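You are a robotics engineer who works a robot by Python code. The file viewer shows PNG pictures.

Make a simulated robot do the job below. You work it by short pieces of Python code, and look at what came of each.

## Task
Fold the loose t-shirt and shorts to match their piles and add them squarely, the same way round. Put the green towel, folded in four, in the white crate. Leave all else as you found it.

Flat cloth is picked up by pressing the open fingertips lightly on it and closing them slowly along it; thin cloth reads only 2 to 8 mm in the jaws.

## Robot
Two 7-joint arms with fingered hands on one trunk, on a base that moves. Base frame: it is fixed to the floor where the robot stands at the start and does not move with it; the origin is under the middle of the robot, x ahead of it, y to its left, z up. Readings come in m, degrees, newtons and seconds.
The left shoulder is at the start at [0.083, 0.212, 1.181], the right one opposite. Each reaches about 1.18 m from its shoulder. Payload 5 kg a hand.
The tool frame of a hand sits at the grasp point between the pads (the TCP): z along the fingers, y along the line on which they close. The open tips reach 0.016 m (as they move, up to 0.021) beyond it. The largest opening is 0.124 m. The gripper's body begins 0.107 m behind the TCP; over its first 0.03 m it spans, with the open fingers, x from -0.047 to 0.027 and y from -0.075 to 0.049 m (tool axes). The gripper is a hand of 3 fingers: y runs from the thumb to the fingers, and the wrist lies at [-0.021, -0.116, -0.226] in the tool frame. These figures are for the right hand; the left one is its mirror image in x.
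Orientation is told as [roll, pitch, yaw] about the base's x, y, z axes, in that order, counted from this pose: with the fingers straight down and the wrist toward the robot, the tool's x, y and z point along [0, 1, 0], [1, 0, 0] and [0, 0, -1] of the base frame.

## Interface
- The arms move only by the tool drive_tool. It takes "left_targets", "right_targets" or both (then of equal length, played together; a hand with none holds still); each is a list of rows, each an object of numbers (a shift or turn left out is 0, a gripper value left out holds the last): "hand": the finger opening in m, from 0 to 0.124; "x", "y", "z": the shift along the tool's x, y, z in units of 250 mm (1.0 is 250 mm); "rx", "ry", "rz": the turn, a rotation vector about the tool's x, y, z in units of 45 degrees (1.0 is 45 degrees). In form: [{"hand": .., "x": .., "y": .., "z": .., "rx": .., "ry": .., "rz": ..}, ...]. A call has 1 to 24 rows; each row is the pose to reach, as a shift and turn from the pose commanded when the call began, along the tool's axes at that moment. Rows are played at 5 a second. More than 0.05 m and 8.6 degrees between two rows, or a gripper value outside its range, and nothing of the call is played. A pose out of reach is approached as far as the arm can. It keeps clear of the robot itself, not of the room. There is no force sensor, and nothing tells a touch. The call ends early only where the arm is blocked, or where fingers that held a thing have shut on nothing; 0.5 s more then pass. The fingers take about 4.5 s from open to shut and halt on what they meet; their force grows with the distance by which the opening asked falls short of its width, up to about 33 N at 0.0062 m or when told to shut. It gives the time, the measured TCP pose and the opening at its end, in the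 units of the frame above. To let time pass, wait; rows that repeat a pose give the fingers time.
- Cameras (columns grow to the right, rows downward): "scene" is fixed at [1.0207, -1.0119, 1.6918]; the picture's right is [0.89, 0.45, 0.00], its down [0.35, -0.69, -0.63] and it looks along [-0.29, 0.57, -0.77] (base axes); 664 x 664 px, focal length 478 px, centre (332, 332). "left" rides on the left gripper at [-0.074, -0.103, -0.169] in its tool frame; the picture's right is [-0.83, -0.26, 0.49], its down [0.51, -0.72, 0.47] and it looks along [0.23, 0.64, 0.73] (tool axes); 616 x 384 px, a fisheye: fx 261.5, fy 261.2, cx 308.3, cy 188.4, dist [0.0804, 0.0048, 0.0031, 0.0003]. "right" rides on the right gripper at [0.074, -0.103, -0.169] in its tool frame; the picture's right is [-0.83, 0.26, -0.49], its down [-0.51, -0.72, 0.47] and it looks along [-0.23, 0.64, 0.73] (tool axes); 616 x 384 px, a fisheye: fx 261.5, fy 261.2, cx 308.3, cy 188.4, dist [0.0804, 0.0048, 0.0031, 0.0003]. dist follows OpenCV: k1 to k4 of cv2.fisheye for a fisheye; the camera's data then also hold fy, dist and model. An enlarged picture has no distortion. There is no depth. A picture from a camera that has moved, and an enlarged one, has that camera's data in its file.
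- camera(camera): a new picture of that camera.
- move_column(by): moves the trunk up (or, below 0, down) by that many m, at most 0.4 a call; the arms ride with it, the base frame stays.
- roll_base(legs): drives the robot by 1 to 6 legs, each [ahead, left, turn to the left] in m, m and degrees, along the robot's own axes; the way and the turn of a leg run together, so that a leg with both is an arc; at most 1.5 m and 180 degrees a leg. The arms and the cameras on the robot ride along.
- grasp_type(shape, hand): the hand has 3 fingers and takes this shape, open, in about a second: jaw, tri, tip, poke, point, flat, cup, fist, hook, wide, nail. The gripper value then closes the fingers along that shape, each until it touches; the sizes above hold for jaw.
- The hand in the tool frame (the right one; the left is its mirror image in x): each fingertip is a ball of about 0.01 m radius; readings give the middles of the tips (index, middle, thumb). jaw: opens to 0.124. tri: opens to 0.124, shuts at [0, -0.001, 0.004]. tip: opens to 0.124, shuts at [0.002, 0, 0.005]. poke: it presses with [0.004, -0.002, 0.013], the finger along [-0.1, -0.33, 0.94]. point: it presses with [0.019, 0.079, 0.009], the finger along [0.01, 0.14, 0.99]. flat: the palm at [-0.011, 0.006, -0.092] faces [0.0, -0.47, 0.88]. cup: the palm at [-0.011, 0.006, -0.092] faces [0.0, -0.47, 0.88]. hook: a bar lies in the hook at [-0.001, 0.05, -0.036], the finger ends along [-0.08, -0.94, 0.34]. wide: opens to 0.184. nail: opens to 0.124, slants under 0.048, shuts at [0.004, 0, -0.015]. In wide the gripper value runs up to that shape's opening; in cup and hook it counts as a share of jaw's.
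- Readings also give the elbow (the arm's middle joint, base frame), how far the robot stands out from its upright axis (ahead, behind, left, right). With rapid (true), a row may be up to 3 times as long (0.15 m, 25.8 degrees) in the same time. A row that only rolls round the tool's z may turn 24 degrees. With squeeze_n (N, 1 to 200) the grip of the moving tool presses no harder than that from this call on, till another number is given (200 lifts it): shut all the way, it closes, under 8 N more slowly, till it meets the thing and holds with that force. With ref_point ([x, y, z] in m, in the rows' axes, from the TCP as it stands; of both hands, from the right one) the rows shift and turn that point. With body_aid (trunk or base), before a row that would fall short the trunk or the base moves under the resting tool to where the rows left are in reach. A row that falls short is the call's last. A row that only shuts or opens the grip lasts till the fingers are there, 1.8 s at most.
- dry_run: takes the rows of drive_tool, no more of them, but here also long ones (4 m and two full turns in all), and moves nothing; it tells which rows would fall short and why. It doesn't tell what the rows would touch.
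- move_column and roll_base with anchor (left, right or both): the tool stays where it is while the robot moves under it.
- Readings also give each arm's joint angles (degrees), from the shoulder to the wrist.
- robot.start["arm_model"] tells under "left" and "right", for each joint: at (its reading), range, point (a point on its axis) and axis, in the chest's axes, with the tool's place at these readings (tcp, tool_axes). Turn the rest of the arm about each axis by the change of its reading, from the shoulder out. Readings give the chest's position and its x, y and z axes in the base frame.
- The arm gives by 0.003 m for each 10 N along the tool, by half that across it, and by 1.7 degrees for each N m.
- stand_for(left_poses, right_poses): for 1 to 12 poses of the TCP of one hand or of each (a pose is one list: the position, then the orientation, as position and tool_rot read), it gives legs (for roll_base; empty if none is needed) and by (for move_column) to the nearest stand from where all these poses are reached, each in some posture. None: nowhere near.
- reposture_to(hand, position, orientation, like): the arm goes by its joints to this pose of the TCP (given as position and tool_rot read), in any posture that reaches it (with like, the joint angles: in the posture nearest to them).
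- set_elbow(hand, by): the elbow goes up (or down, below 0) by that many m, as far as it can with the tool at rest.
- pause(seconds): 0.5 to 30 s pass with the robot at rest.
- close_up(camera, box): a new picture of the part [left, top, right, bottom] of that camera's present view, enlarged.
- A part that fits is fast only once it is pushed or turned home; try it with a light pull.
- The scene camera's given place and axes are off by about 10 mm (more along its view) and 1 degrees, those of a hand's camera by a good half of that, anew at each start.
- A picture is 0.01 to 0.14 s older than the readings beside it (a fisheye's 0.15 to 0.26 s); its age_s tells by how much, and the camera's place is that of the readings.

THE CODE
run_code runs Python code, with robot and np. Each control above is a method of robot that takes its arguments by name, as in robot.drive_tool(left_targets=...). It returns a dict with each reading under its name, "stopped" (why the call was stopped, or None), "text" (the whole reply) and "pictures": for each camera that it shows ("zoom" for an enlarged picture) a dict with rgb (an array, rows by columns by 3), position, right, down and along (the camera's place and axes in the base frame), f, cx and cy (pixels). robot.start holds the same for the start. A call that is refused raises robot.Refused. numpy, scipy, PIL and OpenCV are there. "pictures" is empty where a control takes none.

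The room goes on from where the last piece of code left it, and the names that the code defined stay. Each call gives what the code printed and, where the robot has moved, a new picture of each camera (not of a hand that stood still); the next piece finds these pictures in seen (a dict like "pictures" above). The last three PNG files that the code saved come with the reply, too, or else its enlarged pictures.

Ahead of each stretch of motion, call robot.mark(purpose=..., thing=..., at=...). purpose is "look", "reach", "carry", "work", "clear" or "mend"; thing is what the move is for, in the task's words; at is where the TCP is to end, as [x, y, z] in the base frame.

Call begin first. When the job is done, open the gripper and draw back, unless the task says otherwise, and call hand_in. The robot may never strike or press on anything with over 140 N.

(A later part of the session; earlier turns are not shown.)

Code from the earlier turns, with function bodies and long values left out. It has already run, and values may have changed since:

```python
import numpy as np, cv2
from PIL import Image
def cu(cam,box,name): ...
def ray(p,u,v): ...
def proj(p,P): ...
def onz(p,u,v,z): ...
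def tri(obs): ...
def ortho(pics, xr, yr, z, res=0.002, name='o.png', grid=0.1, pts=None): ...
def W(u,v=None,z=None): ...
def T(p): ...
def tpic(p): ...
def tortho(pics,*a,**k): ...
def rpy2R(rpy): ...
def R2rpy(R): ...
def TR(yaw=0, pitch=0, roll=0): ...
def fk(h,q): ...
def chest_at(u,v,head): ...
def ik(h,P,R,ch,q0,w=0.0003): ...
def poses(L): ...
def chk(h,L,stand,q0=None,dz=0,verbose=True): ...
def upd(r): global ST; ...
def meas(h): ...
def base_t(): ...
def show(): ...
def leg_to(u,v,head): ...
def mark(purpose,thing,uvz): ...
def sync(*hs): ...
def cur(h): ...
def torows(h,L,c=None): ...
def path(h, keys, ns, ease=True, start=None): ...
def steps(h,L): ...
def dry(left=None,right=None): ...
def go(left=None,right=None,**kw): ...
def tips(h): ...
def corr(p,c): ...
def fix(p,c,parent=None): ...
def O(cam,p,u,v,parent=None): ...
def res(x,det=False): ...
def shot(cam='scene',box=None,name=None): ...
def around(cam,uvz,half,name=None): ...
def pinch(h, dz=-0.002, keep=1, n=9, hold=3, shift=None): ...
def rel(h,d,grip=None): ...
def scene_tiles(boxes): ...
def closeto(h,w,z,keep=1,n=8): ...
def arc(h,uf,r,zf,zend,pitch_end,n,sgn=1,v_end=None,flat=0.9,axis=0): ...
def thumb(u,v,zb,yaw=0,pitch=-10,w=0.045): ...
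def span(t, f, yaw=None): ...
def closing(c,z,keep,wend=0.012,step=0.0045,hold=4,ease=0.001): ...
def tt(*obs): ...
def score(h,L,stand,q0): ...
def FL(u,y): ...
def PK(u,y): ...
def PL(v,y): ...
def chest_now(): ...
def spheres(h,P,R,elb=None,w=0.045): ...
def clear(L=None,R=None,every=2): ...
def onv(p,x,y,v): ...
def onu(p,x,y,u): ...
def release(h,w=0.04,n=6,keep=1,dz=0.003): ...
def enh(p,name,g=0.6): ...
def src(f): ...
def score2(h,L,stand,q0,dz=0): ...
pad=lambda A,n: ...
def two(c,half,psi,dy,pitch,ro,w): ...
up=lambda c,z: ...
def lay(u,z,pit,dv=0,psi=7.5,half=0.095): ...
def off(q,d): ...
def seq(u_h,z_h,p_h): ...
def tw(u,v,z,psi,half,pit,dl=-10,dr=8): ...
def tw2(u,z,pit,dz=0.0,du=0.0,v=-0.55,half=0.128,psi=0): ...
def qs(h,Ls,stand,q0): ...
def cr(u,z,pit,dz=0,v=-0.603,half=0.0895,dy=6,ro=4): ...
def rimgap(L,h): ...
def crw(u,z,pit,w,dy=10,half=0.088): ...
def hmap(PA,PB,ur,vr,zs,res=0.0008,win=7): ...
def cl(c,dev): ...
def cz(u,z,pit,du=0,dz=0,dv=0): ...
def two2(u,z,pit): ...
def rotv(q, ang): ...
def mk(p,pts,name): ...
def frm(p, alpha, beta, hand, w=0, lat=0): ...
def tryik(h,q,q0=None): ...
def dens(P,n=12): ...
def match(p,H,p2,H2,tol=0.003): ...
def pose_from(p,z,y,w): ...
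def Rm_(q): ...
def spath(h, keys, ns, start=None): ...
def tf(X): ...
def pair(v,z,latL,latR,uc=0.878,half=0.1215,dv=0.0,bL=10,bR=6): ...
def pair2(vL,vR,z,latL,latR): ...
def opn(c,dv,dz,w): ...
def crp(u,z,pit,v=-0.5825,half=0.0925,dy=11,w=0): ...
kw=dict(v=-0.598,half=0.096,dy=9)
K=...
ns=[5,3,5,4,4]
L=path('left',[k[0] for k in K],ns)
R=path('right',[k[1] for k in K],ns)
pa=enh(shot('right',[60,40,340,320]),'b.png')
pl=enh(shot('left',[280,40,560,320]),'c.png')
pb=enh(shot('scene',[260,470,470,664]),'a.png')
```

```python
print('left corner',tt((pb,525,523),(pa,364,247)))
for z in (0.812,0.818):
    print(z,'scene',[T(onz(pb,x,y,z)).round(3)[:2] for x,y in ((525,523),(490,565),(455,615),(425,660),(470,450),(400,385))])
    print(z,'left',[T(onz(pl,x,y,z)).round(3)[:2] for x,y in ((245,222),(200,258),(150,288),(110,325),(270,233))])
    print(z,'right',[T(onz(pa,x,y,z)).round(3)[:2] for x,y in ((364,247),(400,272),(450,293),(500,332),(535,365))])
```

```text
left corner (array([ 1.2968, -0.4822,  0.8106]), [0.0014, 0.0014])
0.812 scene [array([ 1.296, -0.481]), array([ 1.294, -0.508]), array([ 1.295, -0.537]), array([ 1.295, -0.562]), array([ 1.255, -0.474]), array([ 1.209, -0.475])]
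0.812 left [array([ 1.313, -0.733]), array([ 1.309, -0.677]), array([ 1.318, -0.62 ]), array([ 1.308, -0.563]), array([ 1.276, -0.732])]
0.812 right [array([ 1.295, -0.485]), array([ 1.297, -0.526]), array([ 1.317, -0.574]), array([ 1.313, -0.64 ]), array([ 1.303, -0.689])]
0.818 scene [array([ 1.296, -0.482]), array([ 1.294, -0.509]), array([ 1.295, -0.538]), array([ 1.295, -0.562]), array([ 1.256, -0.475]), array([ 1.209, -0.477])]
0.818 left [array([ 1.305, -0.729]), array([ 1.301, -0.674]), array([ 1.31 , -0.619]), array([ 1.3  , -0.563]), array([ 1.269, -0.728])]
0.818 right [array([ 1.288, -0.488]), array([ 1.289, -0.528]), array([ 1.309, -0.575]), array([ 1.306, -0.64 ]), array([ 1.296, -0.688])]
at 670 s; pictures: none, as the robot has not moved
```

```python
def fargap(L,h):
    best=9
    for q in L:
        for c_,r_ in spheres(h,W(*q[:3]),TR(*q[3:6]),None,max(q[6],0.01)):
            p=T(c_); best=min(best,np.hypot(max(1.319-p[0],0),max(p[2]-0.878,0))-r_)
    return round(best,3)
def crp2(uL,uR,z,pit,w=0): return (uL,-0.5035,z,-8,pit,0,w),(uR,-0.6965,z,8,pit,0,w)
K=[crp2(1.137,1.139,0.901,-11),crp2(1.175,1.179,0.897,-4),crp2(1.211,1.216,0.872,2),crp2(1.227,1.233,0.843,4)]
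ns=[3,4,4,4]
L=path('left',[k[0] for k in K],ns); R=path('right',[k[1] for k in K],ns); print(steps('left',L),rimgap(L,'left'),rimgap(R,'right'),fargap(L,'left'),fargap(R,'right')); clear(L,R,1); dry(L,R)
```

```text
(np.float64(0.013969482098849172), np.float64(1.9126602564102566)) 0.011 0.012 0.01 0.004
gap (np.float64(0.028), 13, 8, 8) max u (np.float64(1.315), 'right', 14, 2) lowest body (np.float64(0.887), 'left', 14, 4)
every row is in reach
left fingertips at the last pose, as now bent (base frame): [[1.038, -0.85, 0.837], [1.046, -0.827, 0.838], [1.019, -0.834, 0.842]]
right fingertips at the last pose, as now bent (base frame): [[0.993, -1.017, 0.837], [0.988, -1.041, 0.838], [0.969, -1.019, 0.841]]
at 670 s; pictures: scene
```

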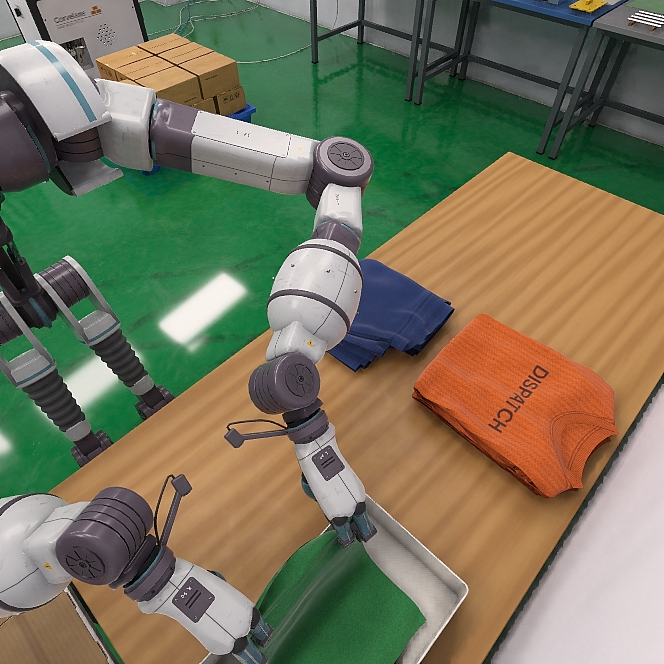

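```python
K=[crp2(1.137,1.139,0.901,-11),crp2(1.175,1.179,0.897,-5),crp2(1.211,1.216,0.872,0),crp2(1.227,1.232,0.843,1)]
L=path('left',[k[0] for k in K],ns); R=path('right',[k[1] for k in K],ns); print(rimgap(L,'left'),fargap(R,'right'))
mark('work','green towel',K[-1][1][:3])
go(L,R); print(show())
pa=enh(shot('right',[60,40,340,320]),'b.png'); pl=enh(shot('left',[280,40,560,320]),'c.png'); pb=enh(shot('scene',[260,470,470,664]),'a.png')
```

```text
0.011 0.006
left meas-cmd [-0.0006 -0.0009  0.0004] w 0.0063 tips [[-0.0082, 0.0139, 0.0046], [0.0154, 0.0109, 0.0038], [-0.0009, -0.0101, 0.0015]]
right meas-cmd [0.0002 0.0017 0.0005] w 0.0065 tips [[0.008, 0.0124, 0.0047], [-0.0161, 0.011, 0.0042], [0.0019, -0.0109, 0.0031]]
left uvz [ 1.2264 -0.5044  0.8434] yaw,pitch,roll [-8.   0.9 -0.1] w 0.0063 q [ 92  32 -90  76  50 -51  51] elb [ 0.8  -0.18  1.18]
right uvz [ 1.2322 -0.6948  0.8435] yaw,pitch,roll [8.3 0.7 0.1] w 0.0065 q [ 66  17 -40  74  24 -69  24] elb [ 0.74 -0.94  1.  ]
base [ 0.3351 -0.6133  0.    ] chest [ 0.3702 -0.6136  1.3149] t 673.4
None
at 674 s; pictures: scene, right, left, b.png, c.png, a.png
```

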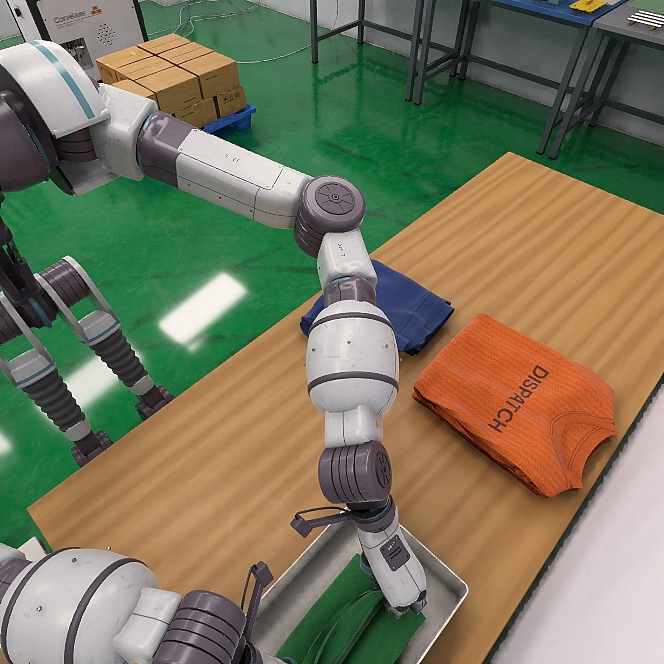

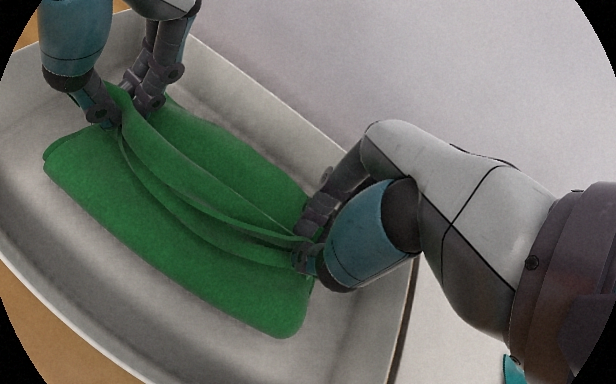

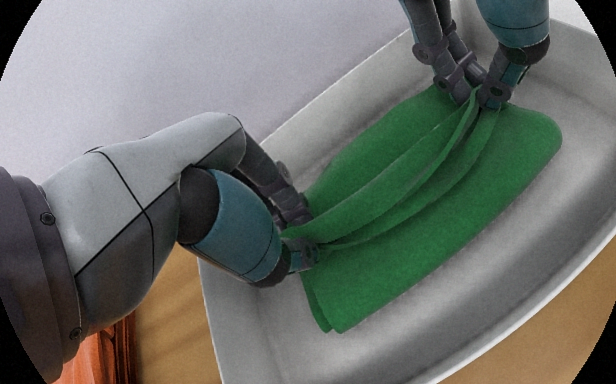

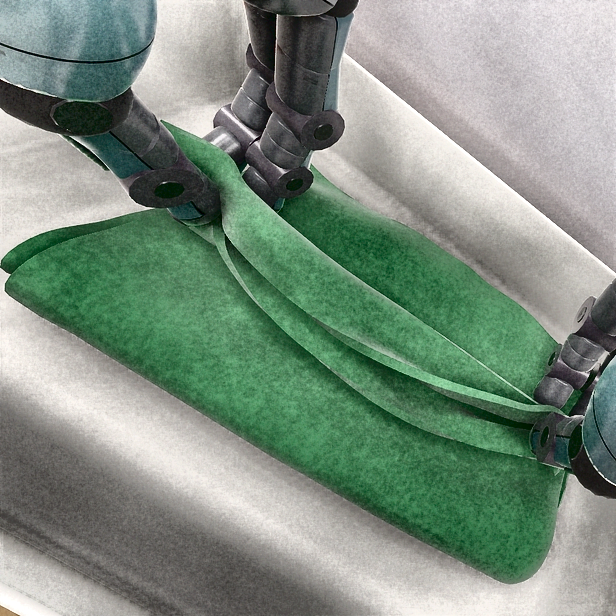

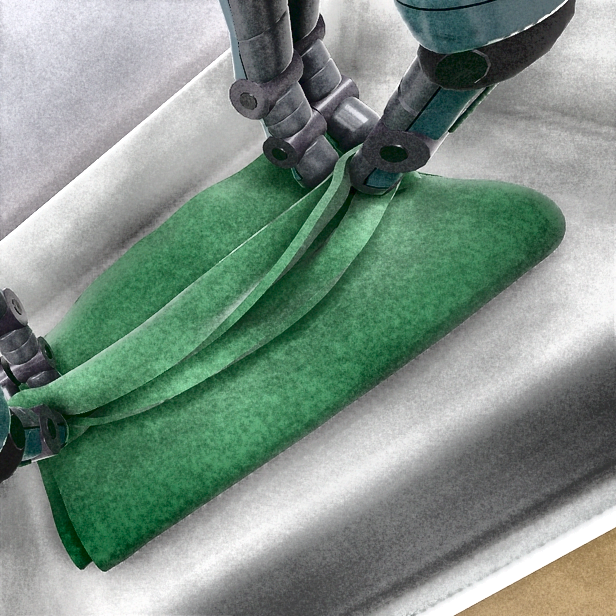

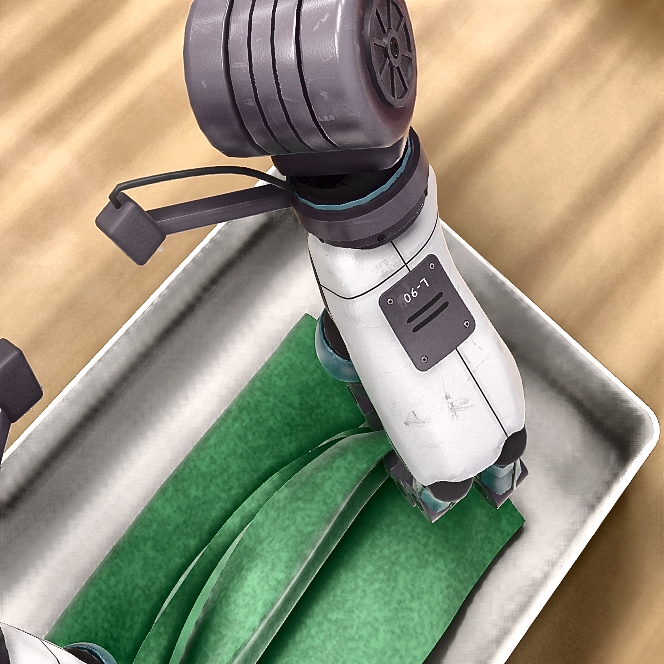

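```python
print('fold left',tt((pb,304,314),(pl,104,570)),tt((pa,8,290),(pl,104,570)),'fold right',tt((pa,520,582),(pl,563,240)))
for z in (0.815,0.825): print(z,[T(onz(pb,x,y,z)).round(3)[:2] for x,y in ((304,314),(240,395),(170,470),(100,560),(52,630))],T(onz(pb,525,523,0.812)).round(3))
```

```text
fold left (array([ 1.1508, -0.49  ,  0.8202]), [0.0046, 0.0046]) (array([ 1.1516, -0.4971,  0.8272]), [0.0007, 0.0007]) fold right (array([ 1.1659, -0.724 ,  0.8119]), [0.0019, 0.0019])
0.815 [array([ 1.148, -0.485]), array([ 1.15 , -0.539]), array([ 1.148, -0.589]), array([ 1.151, -0.642]), array([ 1.155, -0.678])] [ 1.296 -0.481  0.812]
0.825 [array([ 1.149, -0.487]), array([ 1.152, -0.54 ]), array([ 1.149, -0.59 ]), array([ 1.152, -0.642]), array([ 1.156, -0.678])] [ 1.296 -0.481  0.812]
at 674 s; pictures: none, as the robot has not moved
```

```python
def rel_rows(h):
    c=cur(h); out=[]
    for du,dz,w,dp in ((-0.002,0.002,0.016,0),(-0.006,0.003,0.024,-1),(-0.010,0.005,0.032,-2),(-0.011,0.012,0.036,-3),(-0.008,0.028,0.036,-5),(-0.002,0.048,0.036,-7),(0.0,0.066,0.036,-8),(0.0,0.075,0.036,-8)):
        q=c.copy(); q[0]+=du; q[2]+=dz; q[6]=w; q[4]+=dp; out.append(q)
    return np.array(out)
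L=rel_rows('left'); R=rel_rows('right'); print(rimgap(L,'left'),fargap(R,'right'))
mark('clear','green towel',R[-1][:3])
go(L,R); print(show())
pa=enh(shot('right',[60,90,340,370]),'b.png'); pl=enh(shot('left',[280,90,560,370]),'c.png'); pb=enh(shot('scene',[260,470,470,664]),'a.png')
```

```text
0.042 0.008
left meas-cmd [-0.0005  0.0001  0.0001] w 0.0355 tips [[-0.0078, 0.0275, 0.0054], [0.0151, 0.0282, 0.0054], [0.0002, -0.0273, 0.0027]]
right meas-cmd [0.0003 0.     0.    ] w 0.0359 tips [[0.0089, 0.0278, 0.0051], [-0.0149, 0.0282, 0.0051], [0.0004, -0.028, 0.0037]]
left uvz [ 1.2265 -0.5034  0.9181] yaw,pitch,roll [-7.9 -6.7  0. ] w 0.0355 q [ 94  36 -88  85  42 -52  57] elb [ 0.78 -0.15  1.2 ]
right uvz [ 1.2323 -0.6965  0.918 ] yaw,pitch,roll [ 7.8 -6.7  0.1] w 0.0359 q [ 65  19 -38  84  22 -70  27] elb [ 0.73 -0.96  1.  ]
base [ 0.3351 -0.6133  0.    ] chest [ 0.3705 -0.6137  1.3157] t 675.6
None
at 676 s; pictures: scene, right, left, b.png, c.png, a.png
```

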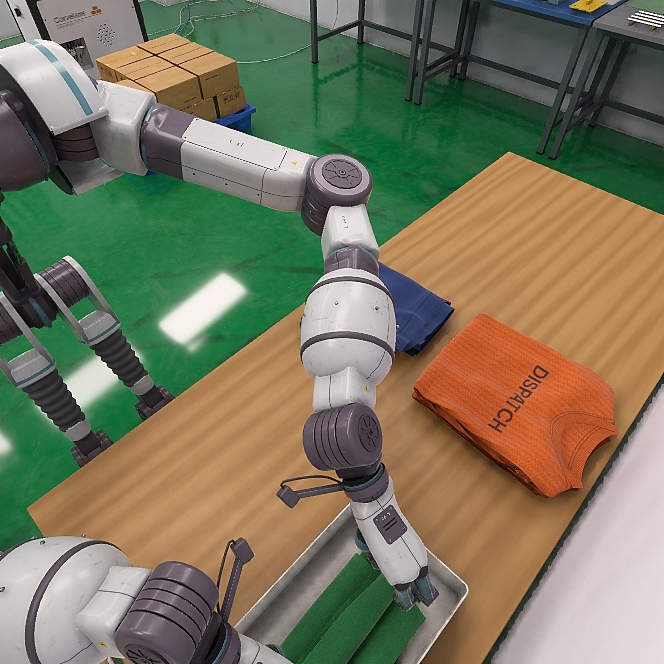

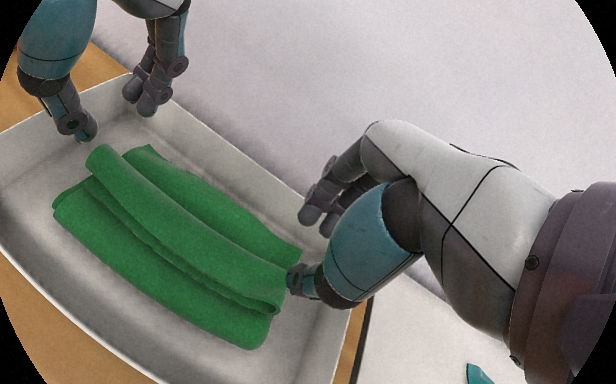

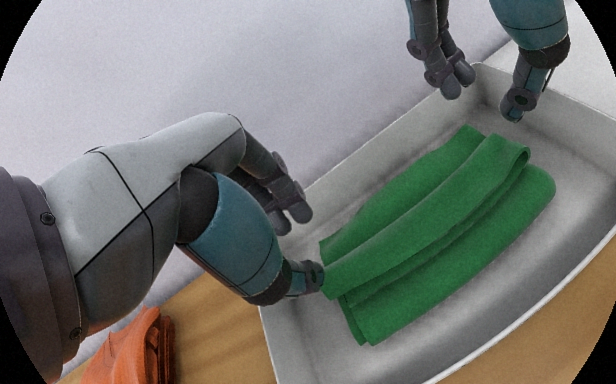

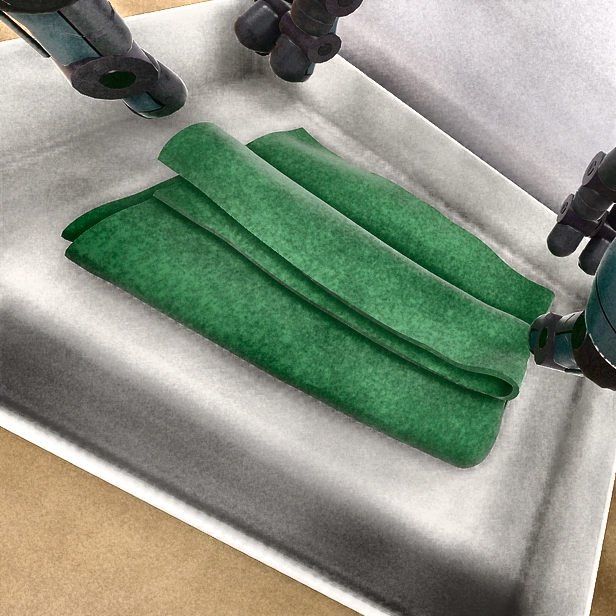

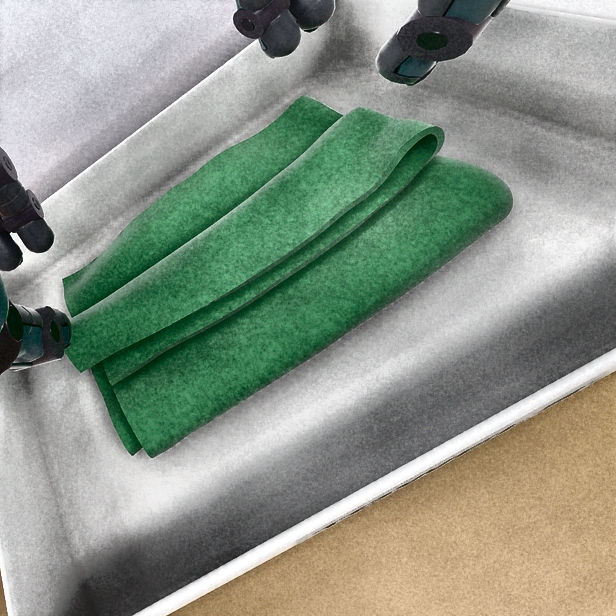

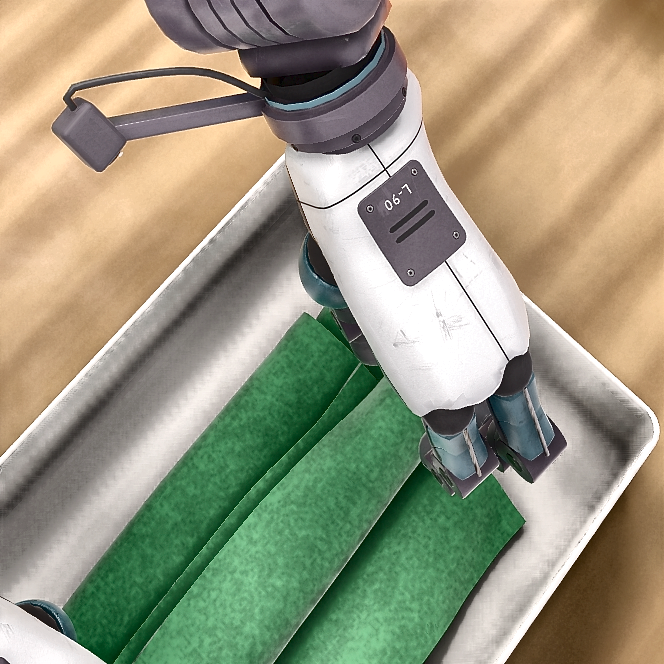

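```python
print('upper flap left corner',tt((pa,160,160),(pl,80,370)))
print('lower flap left corner',tt((pa,156,192),(pl,113,383)))
print('eye right (upper edge)',tt((pa,515,385),(pl,443,133)))
print('outer fold left',tt((pa,67,252),(pl,151,455)))
print('lower flap edge'); match(pa,[(200,222),(260,266),(330,312),(400,358),(470,388)],pl,[(113,383),(180,340),(250,298),(320,252),(385,205),(425,165),(440,145)],0.002)
print('upper flap edge'); match(pa,[(200,190),(270,245),(340,297),(410,342),(470,366)],pl,[(80,370),(150,334),(220,300),(290,250),(360,198),(400,155),(425,128)],0.002)
for z in (0.83,0.84): print('roll far side',[T(onz(pb,x,y,z)).round(3)[:2] for x,y in ((420,462),(345,565),(275,655))],'lower edge',[T(onz(pb,x,y,z)).round(3)[:2] for x,y in ((360,362),(315,422),(240,500),(160,595))])
```

```text
upper flap left corner (array([ 1.2044, -0.4826,  0.8452]), [0.0008, 0.0008])
lower flap left corner (array([ 1.1882, -0.4983,  0.8449]), [0.0008, 0.0008])
eye right (upper edge) (array([ 1.1921, -0.7085,  0.8731]), [0.0028, 0.0028])
outer fold left (array([ 1.1504, -0.4972,  0.8325]), [0.0008, 0.0008])
lower flap edge
(200, 222) [([1.197, -0.512, 0.822], 138, 366)]
(260, 266) [([1.183, -0.564, 0.853], 206, 324)]
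(330, 312) [([1.187, -0.604, 0.843], 267, 286), ([1.136, -0.626, 0.98], 432, 155), ([1.135, -0.626, 0.982], 438, 147), ([1.135, -0.626, 0.983], 440, 145)]
(400, 358) [([1.178, -0.649, 0.865], 352, 228), ([1.161, -0.647, 0.911], 390, 200), ([1.157, -0.647, 0.921], 400, 190), ([1.156, -0.647, 0.926], 405, 185), ([1.153, -0.647, 0.935], 415, 175), ([1.15, -0.646, 0.942], 425, 165), ([1.149, -0.646, 0.947], 430, 157), ([1.147, -0.646, 0.952], 436, 150), ([1.146, -0.646, 0.955], 440, 145)]
(470, 388) [([1.234, -0.717, 0.734], 368, 216), ([1.192, -0.694, 0.843], 405, 185), ([1.185, -0.689, 0.863], 415, 175), ([1.175, -0.683, 0.89], 430, 157), ([1.171, -0.681, 0.899], 436, 150)]
upper flap edge
(200, 190) [([1.202, -0.508, 0.845], 115, 352)]
(270, 245) [([1.204, -0.55, 0.83], 176, 321)]
(340, 297) [([1.202, -0.599, 0.827], 246, 281), ([1.194, -0.603, 0.846], 255, 275), ([1.144, -0.623, 0.969], 385, 171), ([1.141, -0.625, 0.978], 403, 151), ([1.14, -0.625, 0.979], 406, 148), ([1.139, -0.625, 0.982], 412, 141), ([1.138, -0.626, 0.984], 418, 134), ([1.138, -0.626, 0.986], 425, 128)]
(410, 342) [([1.182, -0.648, 0.878], 342, 211), ([1.164, -0.646, 0.924], 380, 176), ([1.158, -0.646, 0.938], 395, 160), ([1.157, -0.646, 0.942], 400, 155), ([1.155, -0.646, 0.947], 406, 148), ([1.154, -0.646, 0.949], 409, 144), ([1.153, -0.646, 0.951], 412, 141), ([1.152, -0.645, 0.956], 418, 134), ([1.151, -0.645, 0.958], 421, 131)]
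(470, 366) [([1.247, -0.707, 0.74], 342, 211), ([1.183, -0.678, 0.89], 400, 155), ([1.181, -0.677, 0.895], 403, 151), ([1.177, -0.675, 0.904], 409, 144), ([1.176, -0.675, 0.908], 412, 141), ([1.173, -0.673, 0.915], 418, 134), ([1.17, -0.672, 0.922], 425, 128)]
roll far side [array([ 1.241, -0.5  ]), array([ 1.242, -0.561]), array([ 1.242, -0.612])] lower edge [array([ 1.188, -0.485]), array([ 1.189, -0.523]), array([ 1.185, -0.576]), array([ 1.185, -0.633])]
roll far side [array([ 1.241, -0.502]), array([ 1.242, -0.562]), array([ 1.242, -0.613])] lower edge [array([ 1.189, -0.488]), array([ 1.19 , -0.525]), array([ 1.186, -0.577]), array([ 1.186, -0.633])]
at 676 s; pictures: none, as the robot has not moved
```

```python
keys=[(1.170,0.868,-12,0.05),(1.169,0.829,-15,0.052),(1.195,0.828,-25,0.05),(1.228,0.829,-35,0.042),(1.255,0.832,-41,0.034),(1.252,0.875,-38,0.034)]
ns=[5,3,3,3,3,4]
def stroke(keys,vL=-0.513,vR=-0.70,dy=14):
    return [thumb(u,vL,zb,-dy,p,w) for u,zb,p,w in keys],[thumb(u,vR,zb,dy,p,w) for u,zb,p,w in keys]
KL,KR=stroke(keys)
L=path('left',KL,ns); R=path('right',KR,ns); print(steps('left',L),rimgap(L,'left'),fargap(L,'left')); clear(L,R,1); dry(L,R)
for q in L[7:17]:
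    Rq=Rm_(q); f=q[:3]+Rq@np.array([0,q[6]/2+0.0105,0.005]); print(f.round(3),rimgap([q],'left'),fargap([q],'left'))
```

```text
(np.float64(0.01599034856344103), np.float64(3.7321937321937333)) 0.014 0.004
gap (np.float64(0.038), 0, 8, 8) max u (np.float64(1.321), 'right', 20, 2) lowest body (np.float64(0.852), 'left', 15, 4)
every row is in reach
left fingertips at the last pose, as now bent (base frame): [[1.084, -0.882, 0.917], [1.097, -0.863, 0.918], [1.05, -0.852, 0.885]]
right fingertips at the last pose, as now bent (base frame): [[1.042, -1.025, 0.918], [1.04, -1.049, 0.918], [0.996, -1.032, 0.885]]
[ 1.238 -0.53   0.856] 0.014 0.049
[ 1.241 -0.53   0.859] 0.015 0.047
[ 1.25  -0.529  0.863] 0.02 0.043
[ 1.258 -0.529  0.867] 0.027 0.039
[ 1.265 -0.528  0.87 ] 0.033 0.035
[ 1.272 -0.527  0.872] 0.033 0.028
[ 1.279 -0.526  0.874] 0.029 0.021
[ 1.286 -0.525  0.875] 0.026 0.014
[ 1.293 -0.524  0.876] 0.024 0.007
[ 1.296 -0.523  0.877] 0.024 0.004
at 676 s; pictures: scene
```

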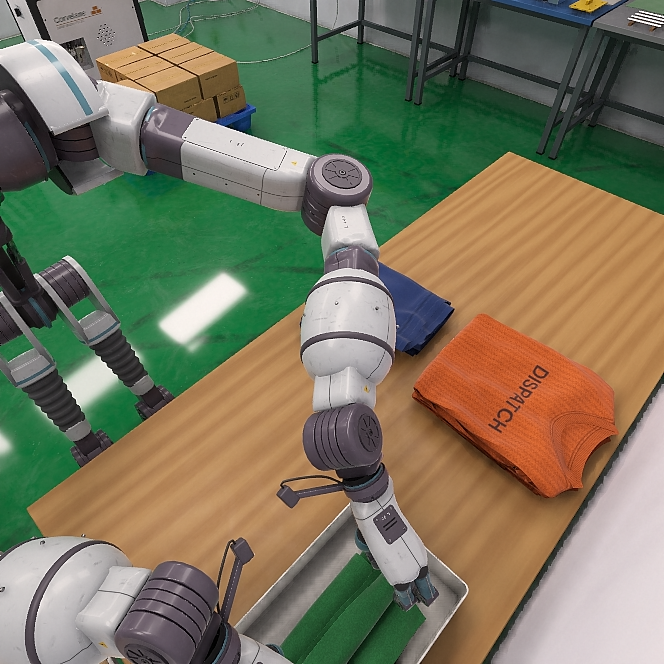

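```python
mark('work','green towel',KR[4][:3])
go(L[:17],R[:17]); print(show())
pa=enh(shot('right',[60,90,340,370]),'b.png'); pl=enh(shot('left',[280,90,560,370]),'c.png'); pb=enh(shot('scene',[260,470,470,664]),'a.png')
```

```text
left meas-cmd [-0.0004  0.0005 -0.0005] w 0.0372 tips [[-0.0081, 0.0259, 0.0043], [0.0155, 0.0279, 0.0046], [0.0004, -0.0271, 0.0033]]
right meas-cmd [ 0.0007  0.0005 -0.0003] w 0.0365 tips [[0.0083, 0.0274, 0.0057], [-0.0154, 0.0287, 0.0045], [0.0004, -0.028, 0.0037]]
left uvz [ 1.2725 -0.517   0.8622] yaw,pitch,roll [-14.  -40.8  -0. ] w 0.0372 q [ 70  34 -70  81 -23 -29  87] elb [ 0.71 -0.16  1.05]
right uvz [ 1.2736 -0.695   0.8624] yaw,pitch,roll [ 14.3 -41.   -0.1] w 0.0365 q [ 50  18 -31  80  -1 -24  30] elb [ 0.65 -0.95  0.92]
base [ 0.3351 -0.6133  0.    ] chest [ 0.3706 -0.6134  1.3149] t 679.5
None
at 680 s; pictures: scene, right, left, b.png, c.png, a.png
```

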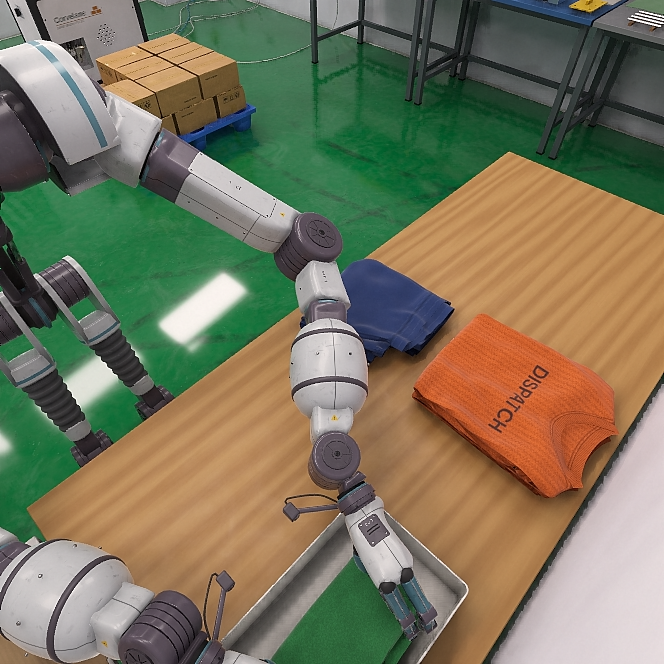

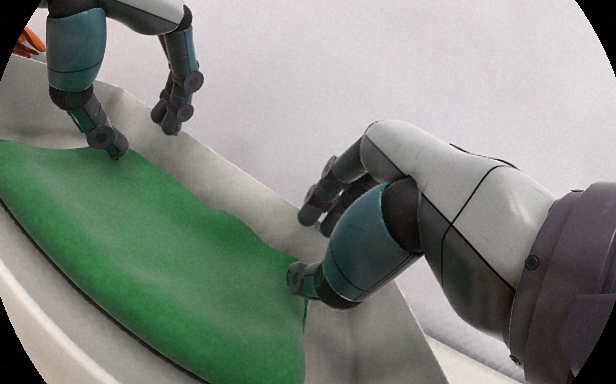

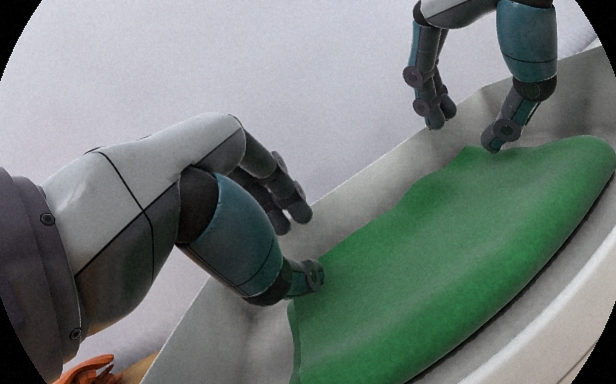

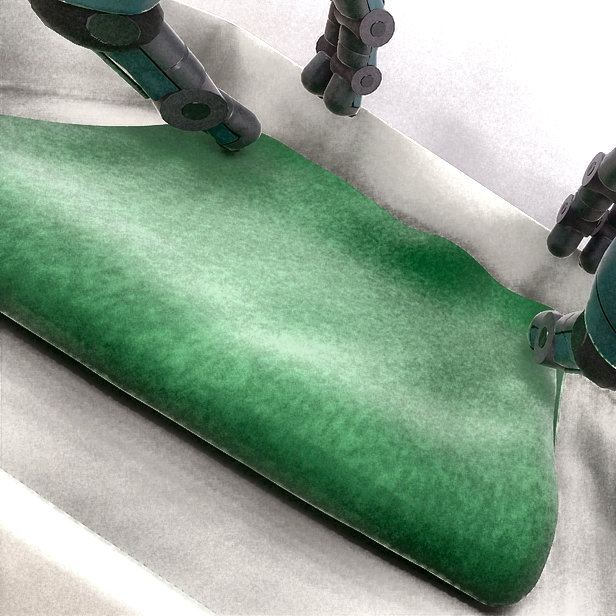

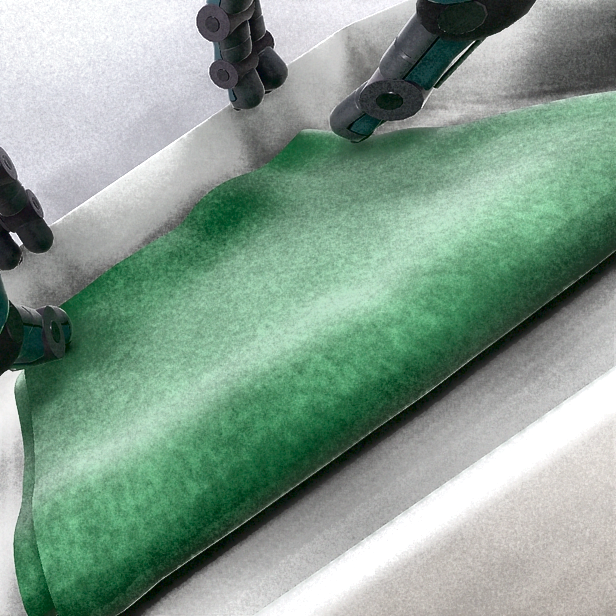

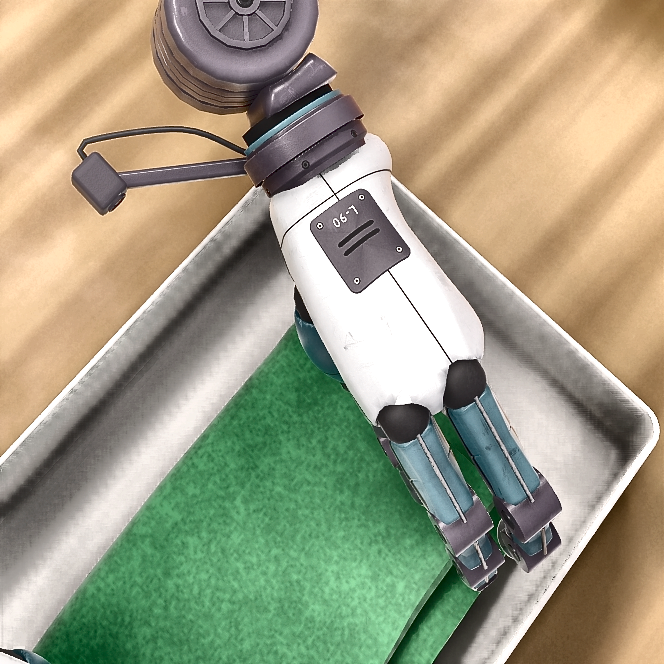

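```python
l1=(1.262,-0.512,0.925,-13,-36,0,0.045); r1=(1.263,-0.70,0.925,13,-36,0,0.045)
l2=(1.03,-0.44,1.04,-10,-18,0,0.08); r2=(1.03,-0.77,1.04,10,-18,0,0.08)
L=path('left',[l1,l2],[4,9]); R=path('right',[r1,r2],[4,9]); print(steps('left',L),rimgap(L,'left'),fargap(L,'left')); clear(L,R)
mark('clear','green towel',r2[:3])
go(L,R); print(show())
pa=enh(around('right',(1.22,-0.60,0.82),110),'b.png'); pl=enh(around('left',(1.22,-0.60,0.82),110),'c.png'); pb=enh(shot('scene',[260,470,470,664]),'a.png')
```

```text
(np.float64(0.042096945992048086), np.float64(2.728540437112983)) 0.031 0.005
gap (np.float64(0.081), 2, 8, 8) max u (np.float64(1.32), 'right', 0, 2) lowest body (np.float64(0.855), 'right', 0, 14)
left meas-cmd [ 0.0002 -0.     -0.0001] w 0.0777 tips [[-0.0077, 0.0492, 0.0048], [0.0161, 0.0494, 0.0047], [0.0005, -0.0501, 0.003]]
right meas-cmd [ 0.0006  0.0006 -0.0004] w 0.0783 tips [[0.0089, 0.0489, 0.0048], [-0.0163, 0.0487, 0.0046], [-0.0002, -0.0508, 0.0049]]
left uvz [ 1.0302 -0.44    1.0399] yaw,pitch,roll [-10.1 -18.2  -0.1] w 0.0777 q [ 90  61 -79 127  28 -62  68] elb [ 0.64 -0.    1.22]
right uvz [ 1.0306 -0.7694  1.0396] yaw,pitch,roll [ 10.1 -18.2  -0.1] w 0.0783 q [ 49  37 -28 127  23 -80  35] elb [ 0.61 -1.1   0.98]
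base [ 0.3351 -0.6133  0.    ] chest [ 0.3705 -0.6134  1.3153] t 682.7
None
at 683 s; pictures: scene, right, left, b.png, c.png, a.png
```

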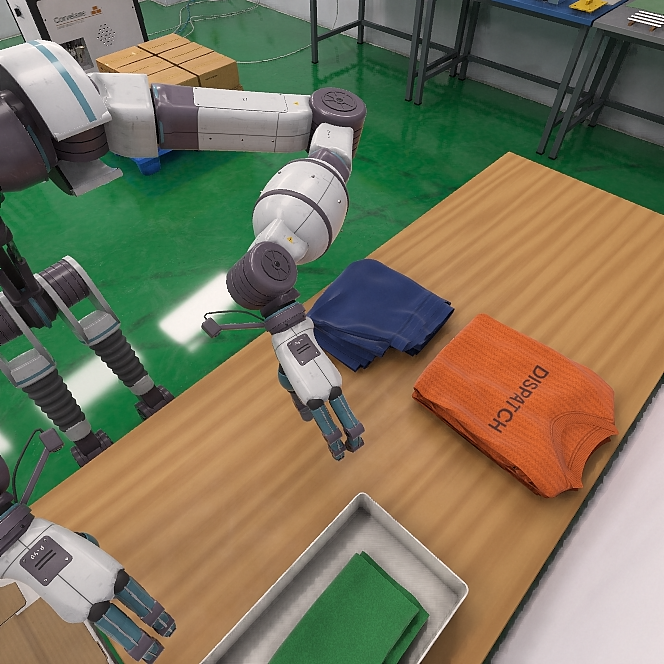

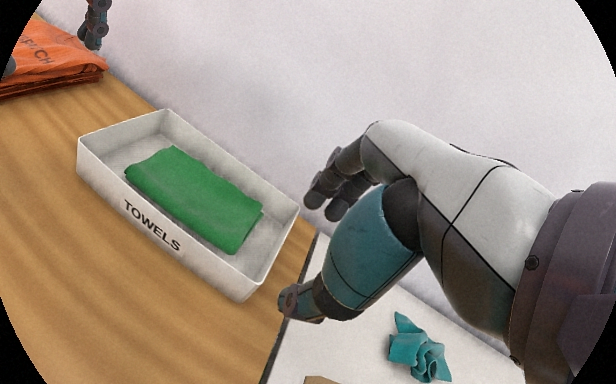

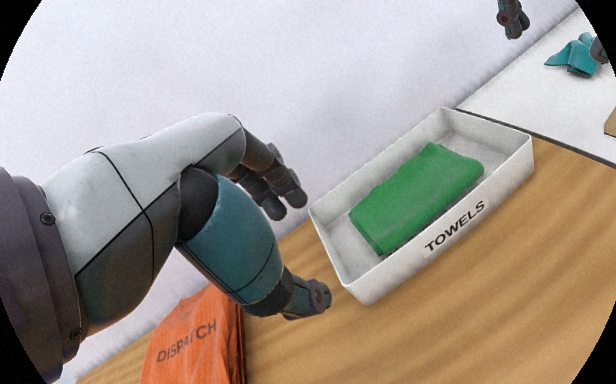

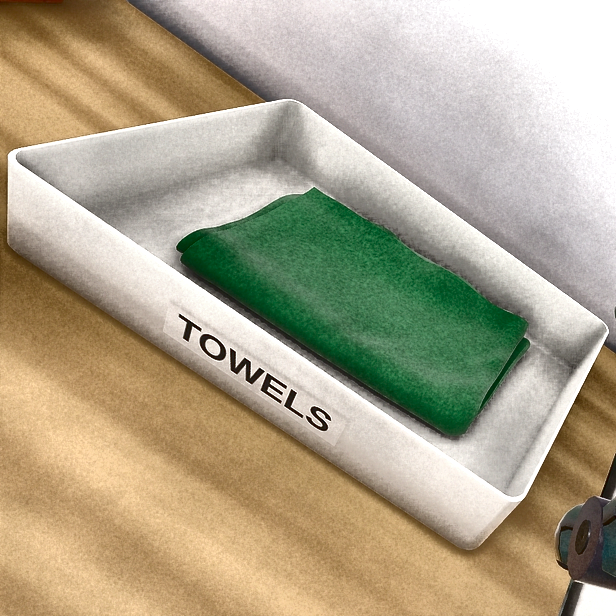

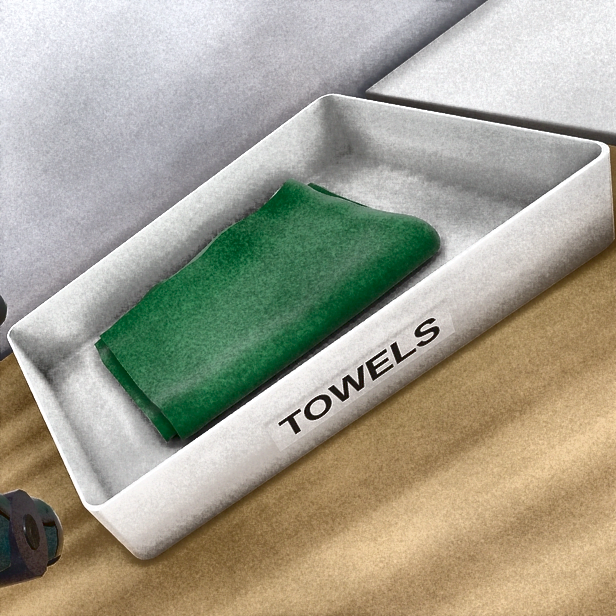

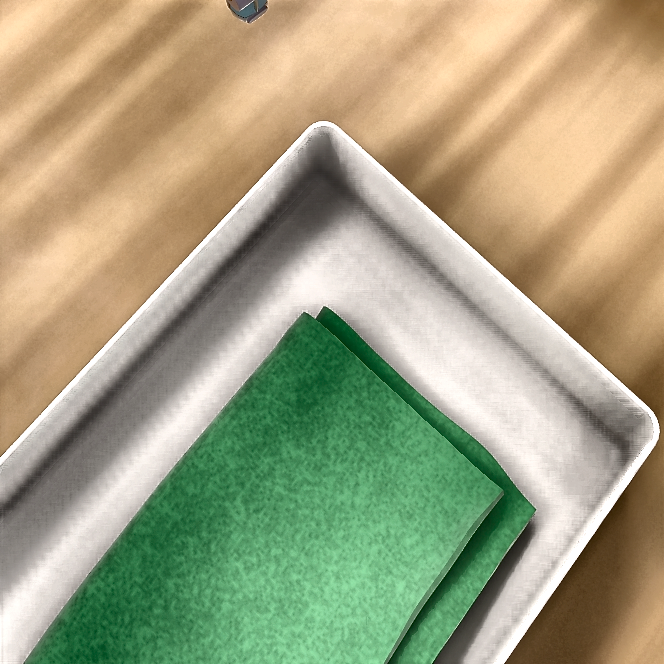

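```python
print('top far-left',tt((pb,503,492),(pl,107,334)),'2nd far-left',tt((pb,535,511),(pl,96,343)))
print('top far-right',tt((pa,527,322),(pl,287,181)),'bottom far-right',tt((pa,530,342),(pl,312,183)))
print('fold left',tt((pb,304,313),(pl,180,441)),'fold right',tt((pa,462,437),(pl,440,243)))
p1=enh(shot('scene',[345,575,435,664]),'a.png'); p2=enh(around('left',(1.24,-0.49,0.82),34),'c.png'); p3=enh(around('right',(1.25,-0.72,0.82),34),'b.png')
```

```text
top far-left (array([ 1.2789, -0.4873,  0.837 ]), [0.0038, 0.0038]) 2nd far-left (array([ 1.2965, -0.4764,  0.821 ]), [0.001, 0.001])
top far-right (array([ 1.313 , -0.7116,  0.8293]), [0.0004, 0.0004]) bottom far-right (array([ 1.3011, -0.7258,  0.8201]), [0.0001, 0.0001])
fold left (array([ 1.1484, -0.4861,  0.8208]), [0.0006, 0.0006]) fold right (array([ 1.1725, -0.7276,  0.8068]), [0.0002, 0.0002])
at 683 s; pictures: a.png, c.png, b.png
```

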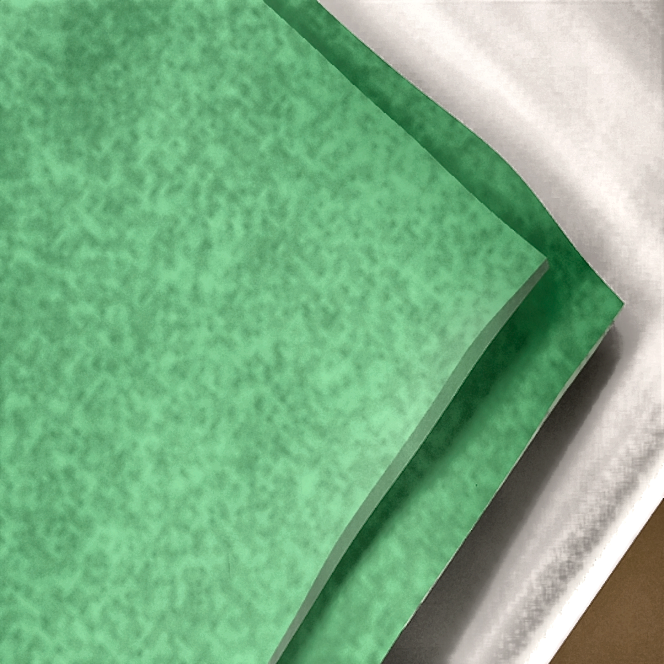

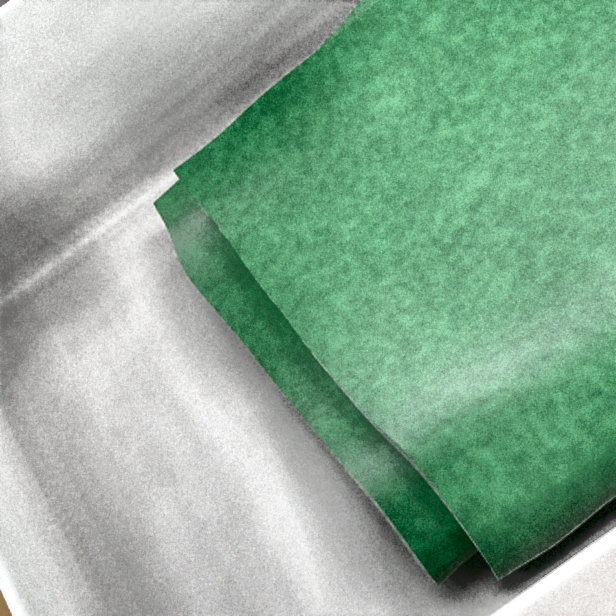

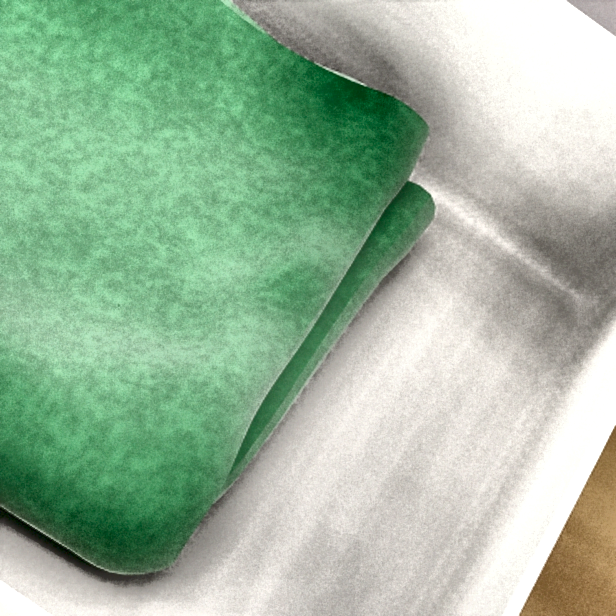

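```python
now=robot.camera(camera='scene')['pictures']['scene']['rgb']; st=robot.start['pictures']['scene']['rgb']
Image.fromarray(np.hstack([st,now])).save('o.png')
enh(shot('scene',[400,295,630,525]),'a.png'); enh(shot('scene',[285,230,465,410]),'b.png')
```

```text
at 683 s; pictures: o.png, a.png, b.png
```

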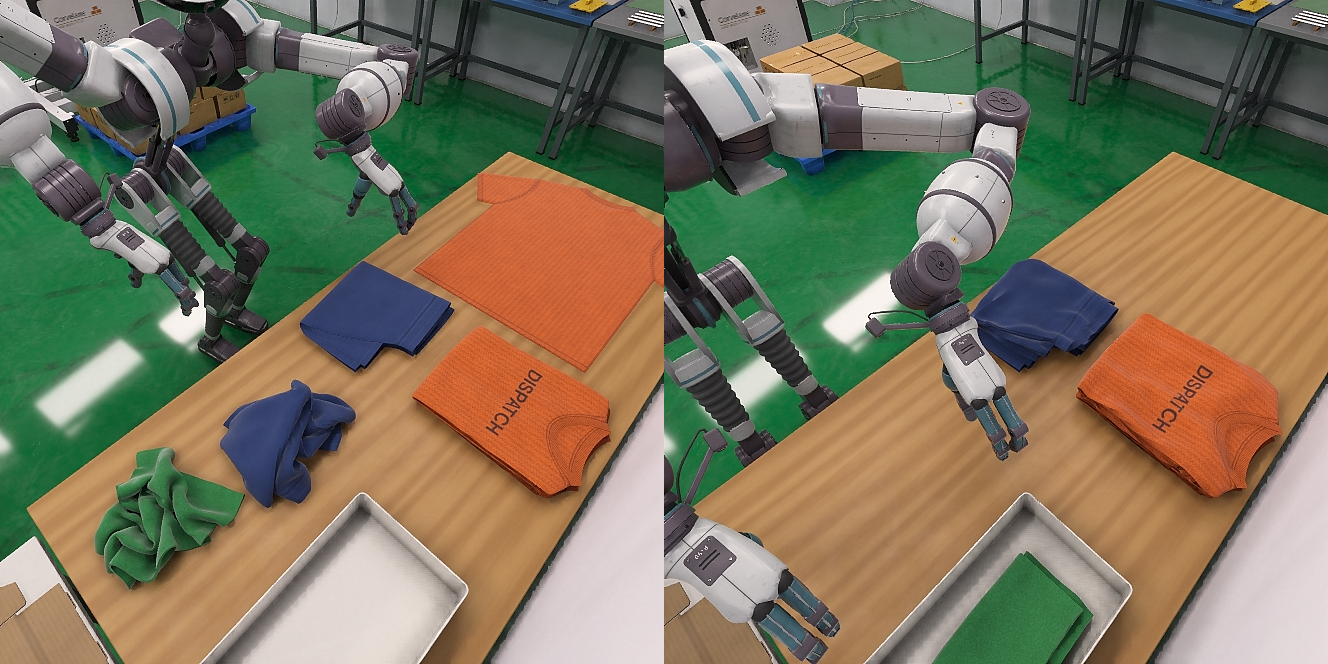

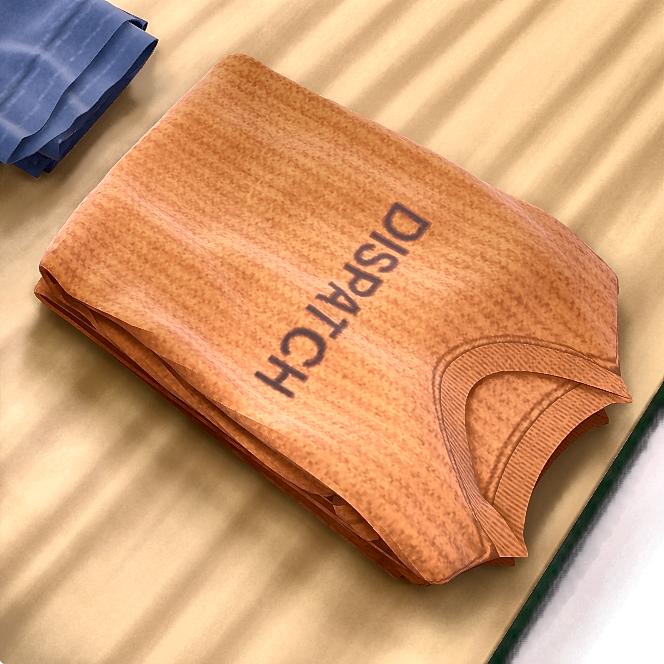

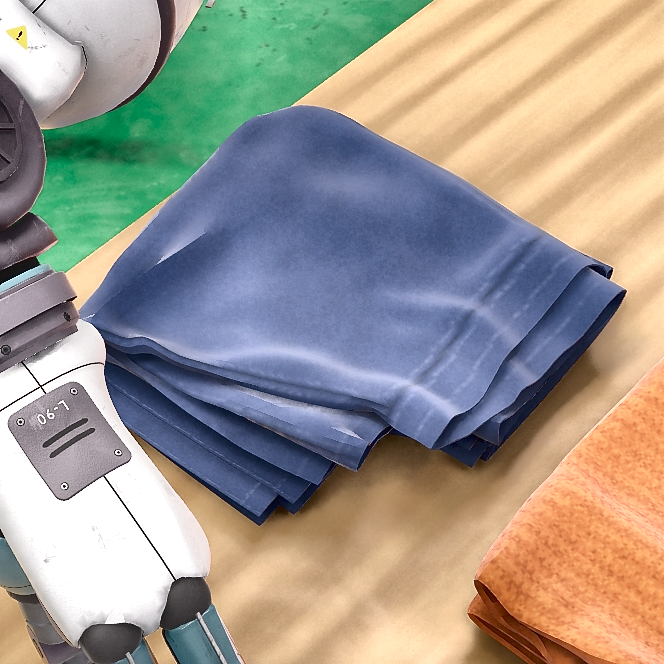

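Request:
hand_in()

```text
Handed in.
```

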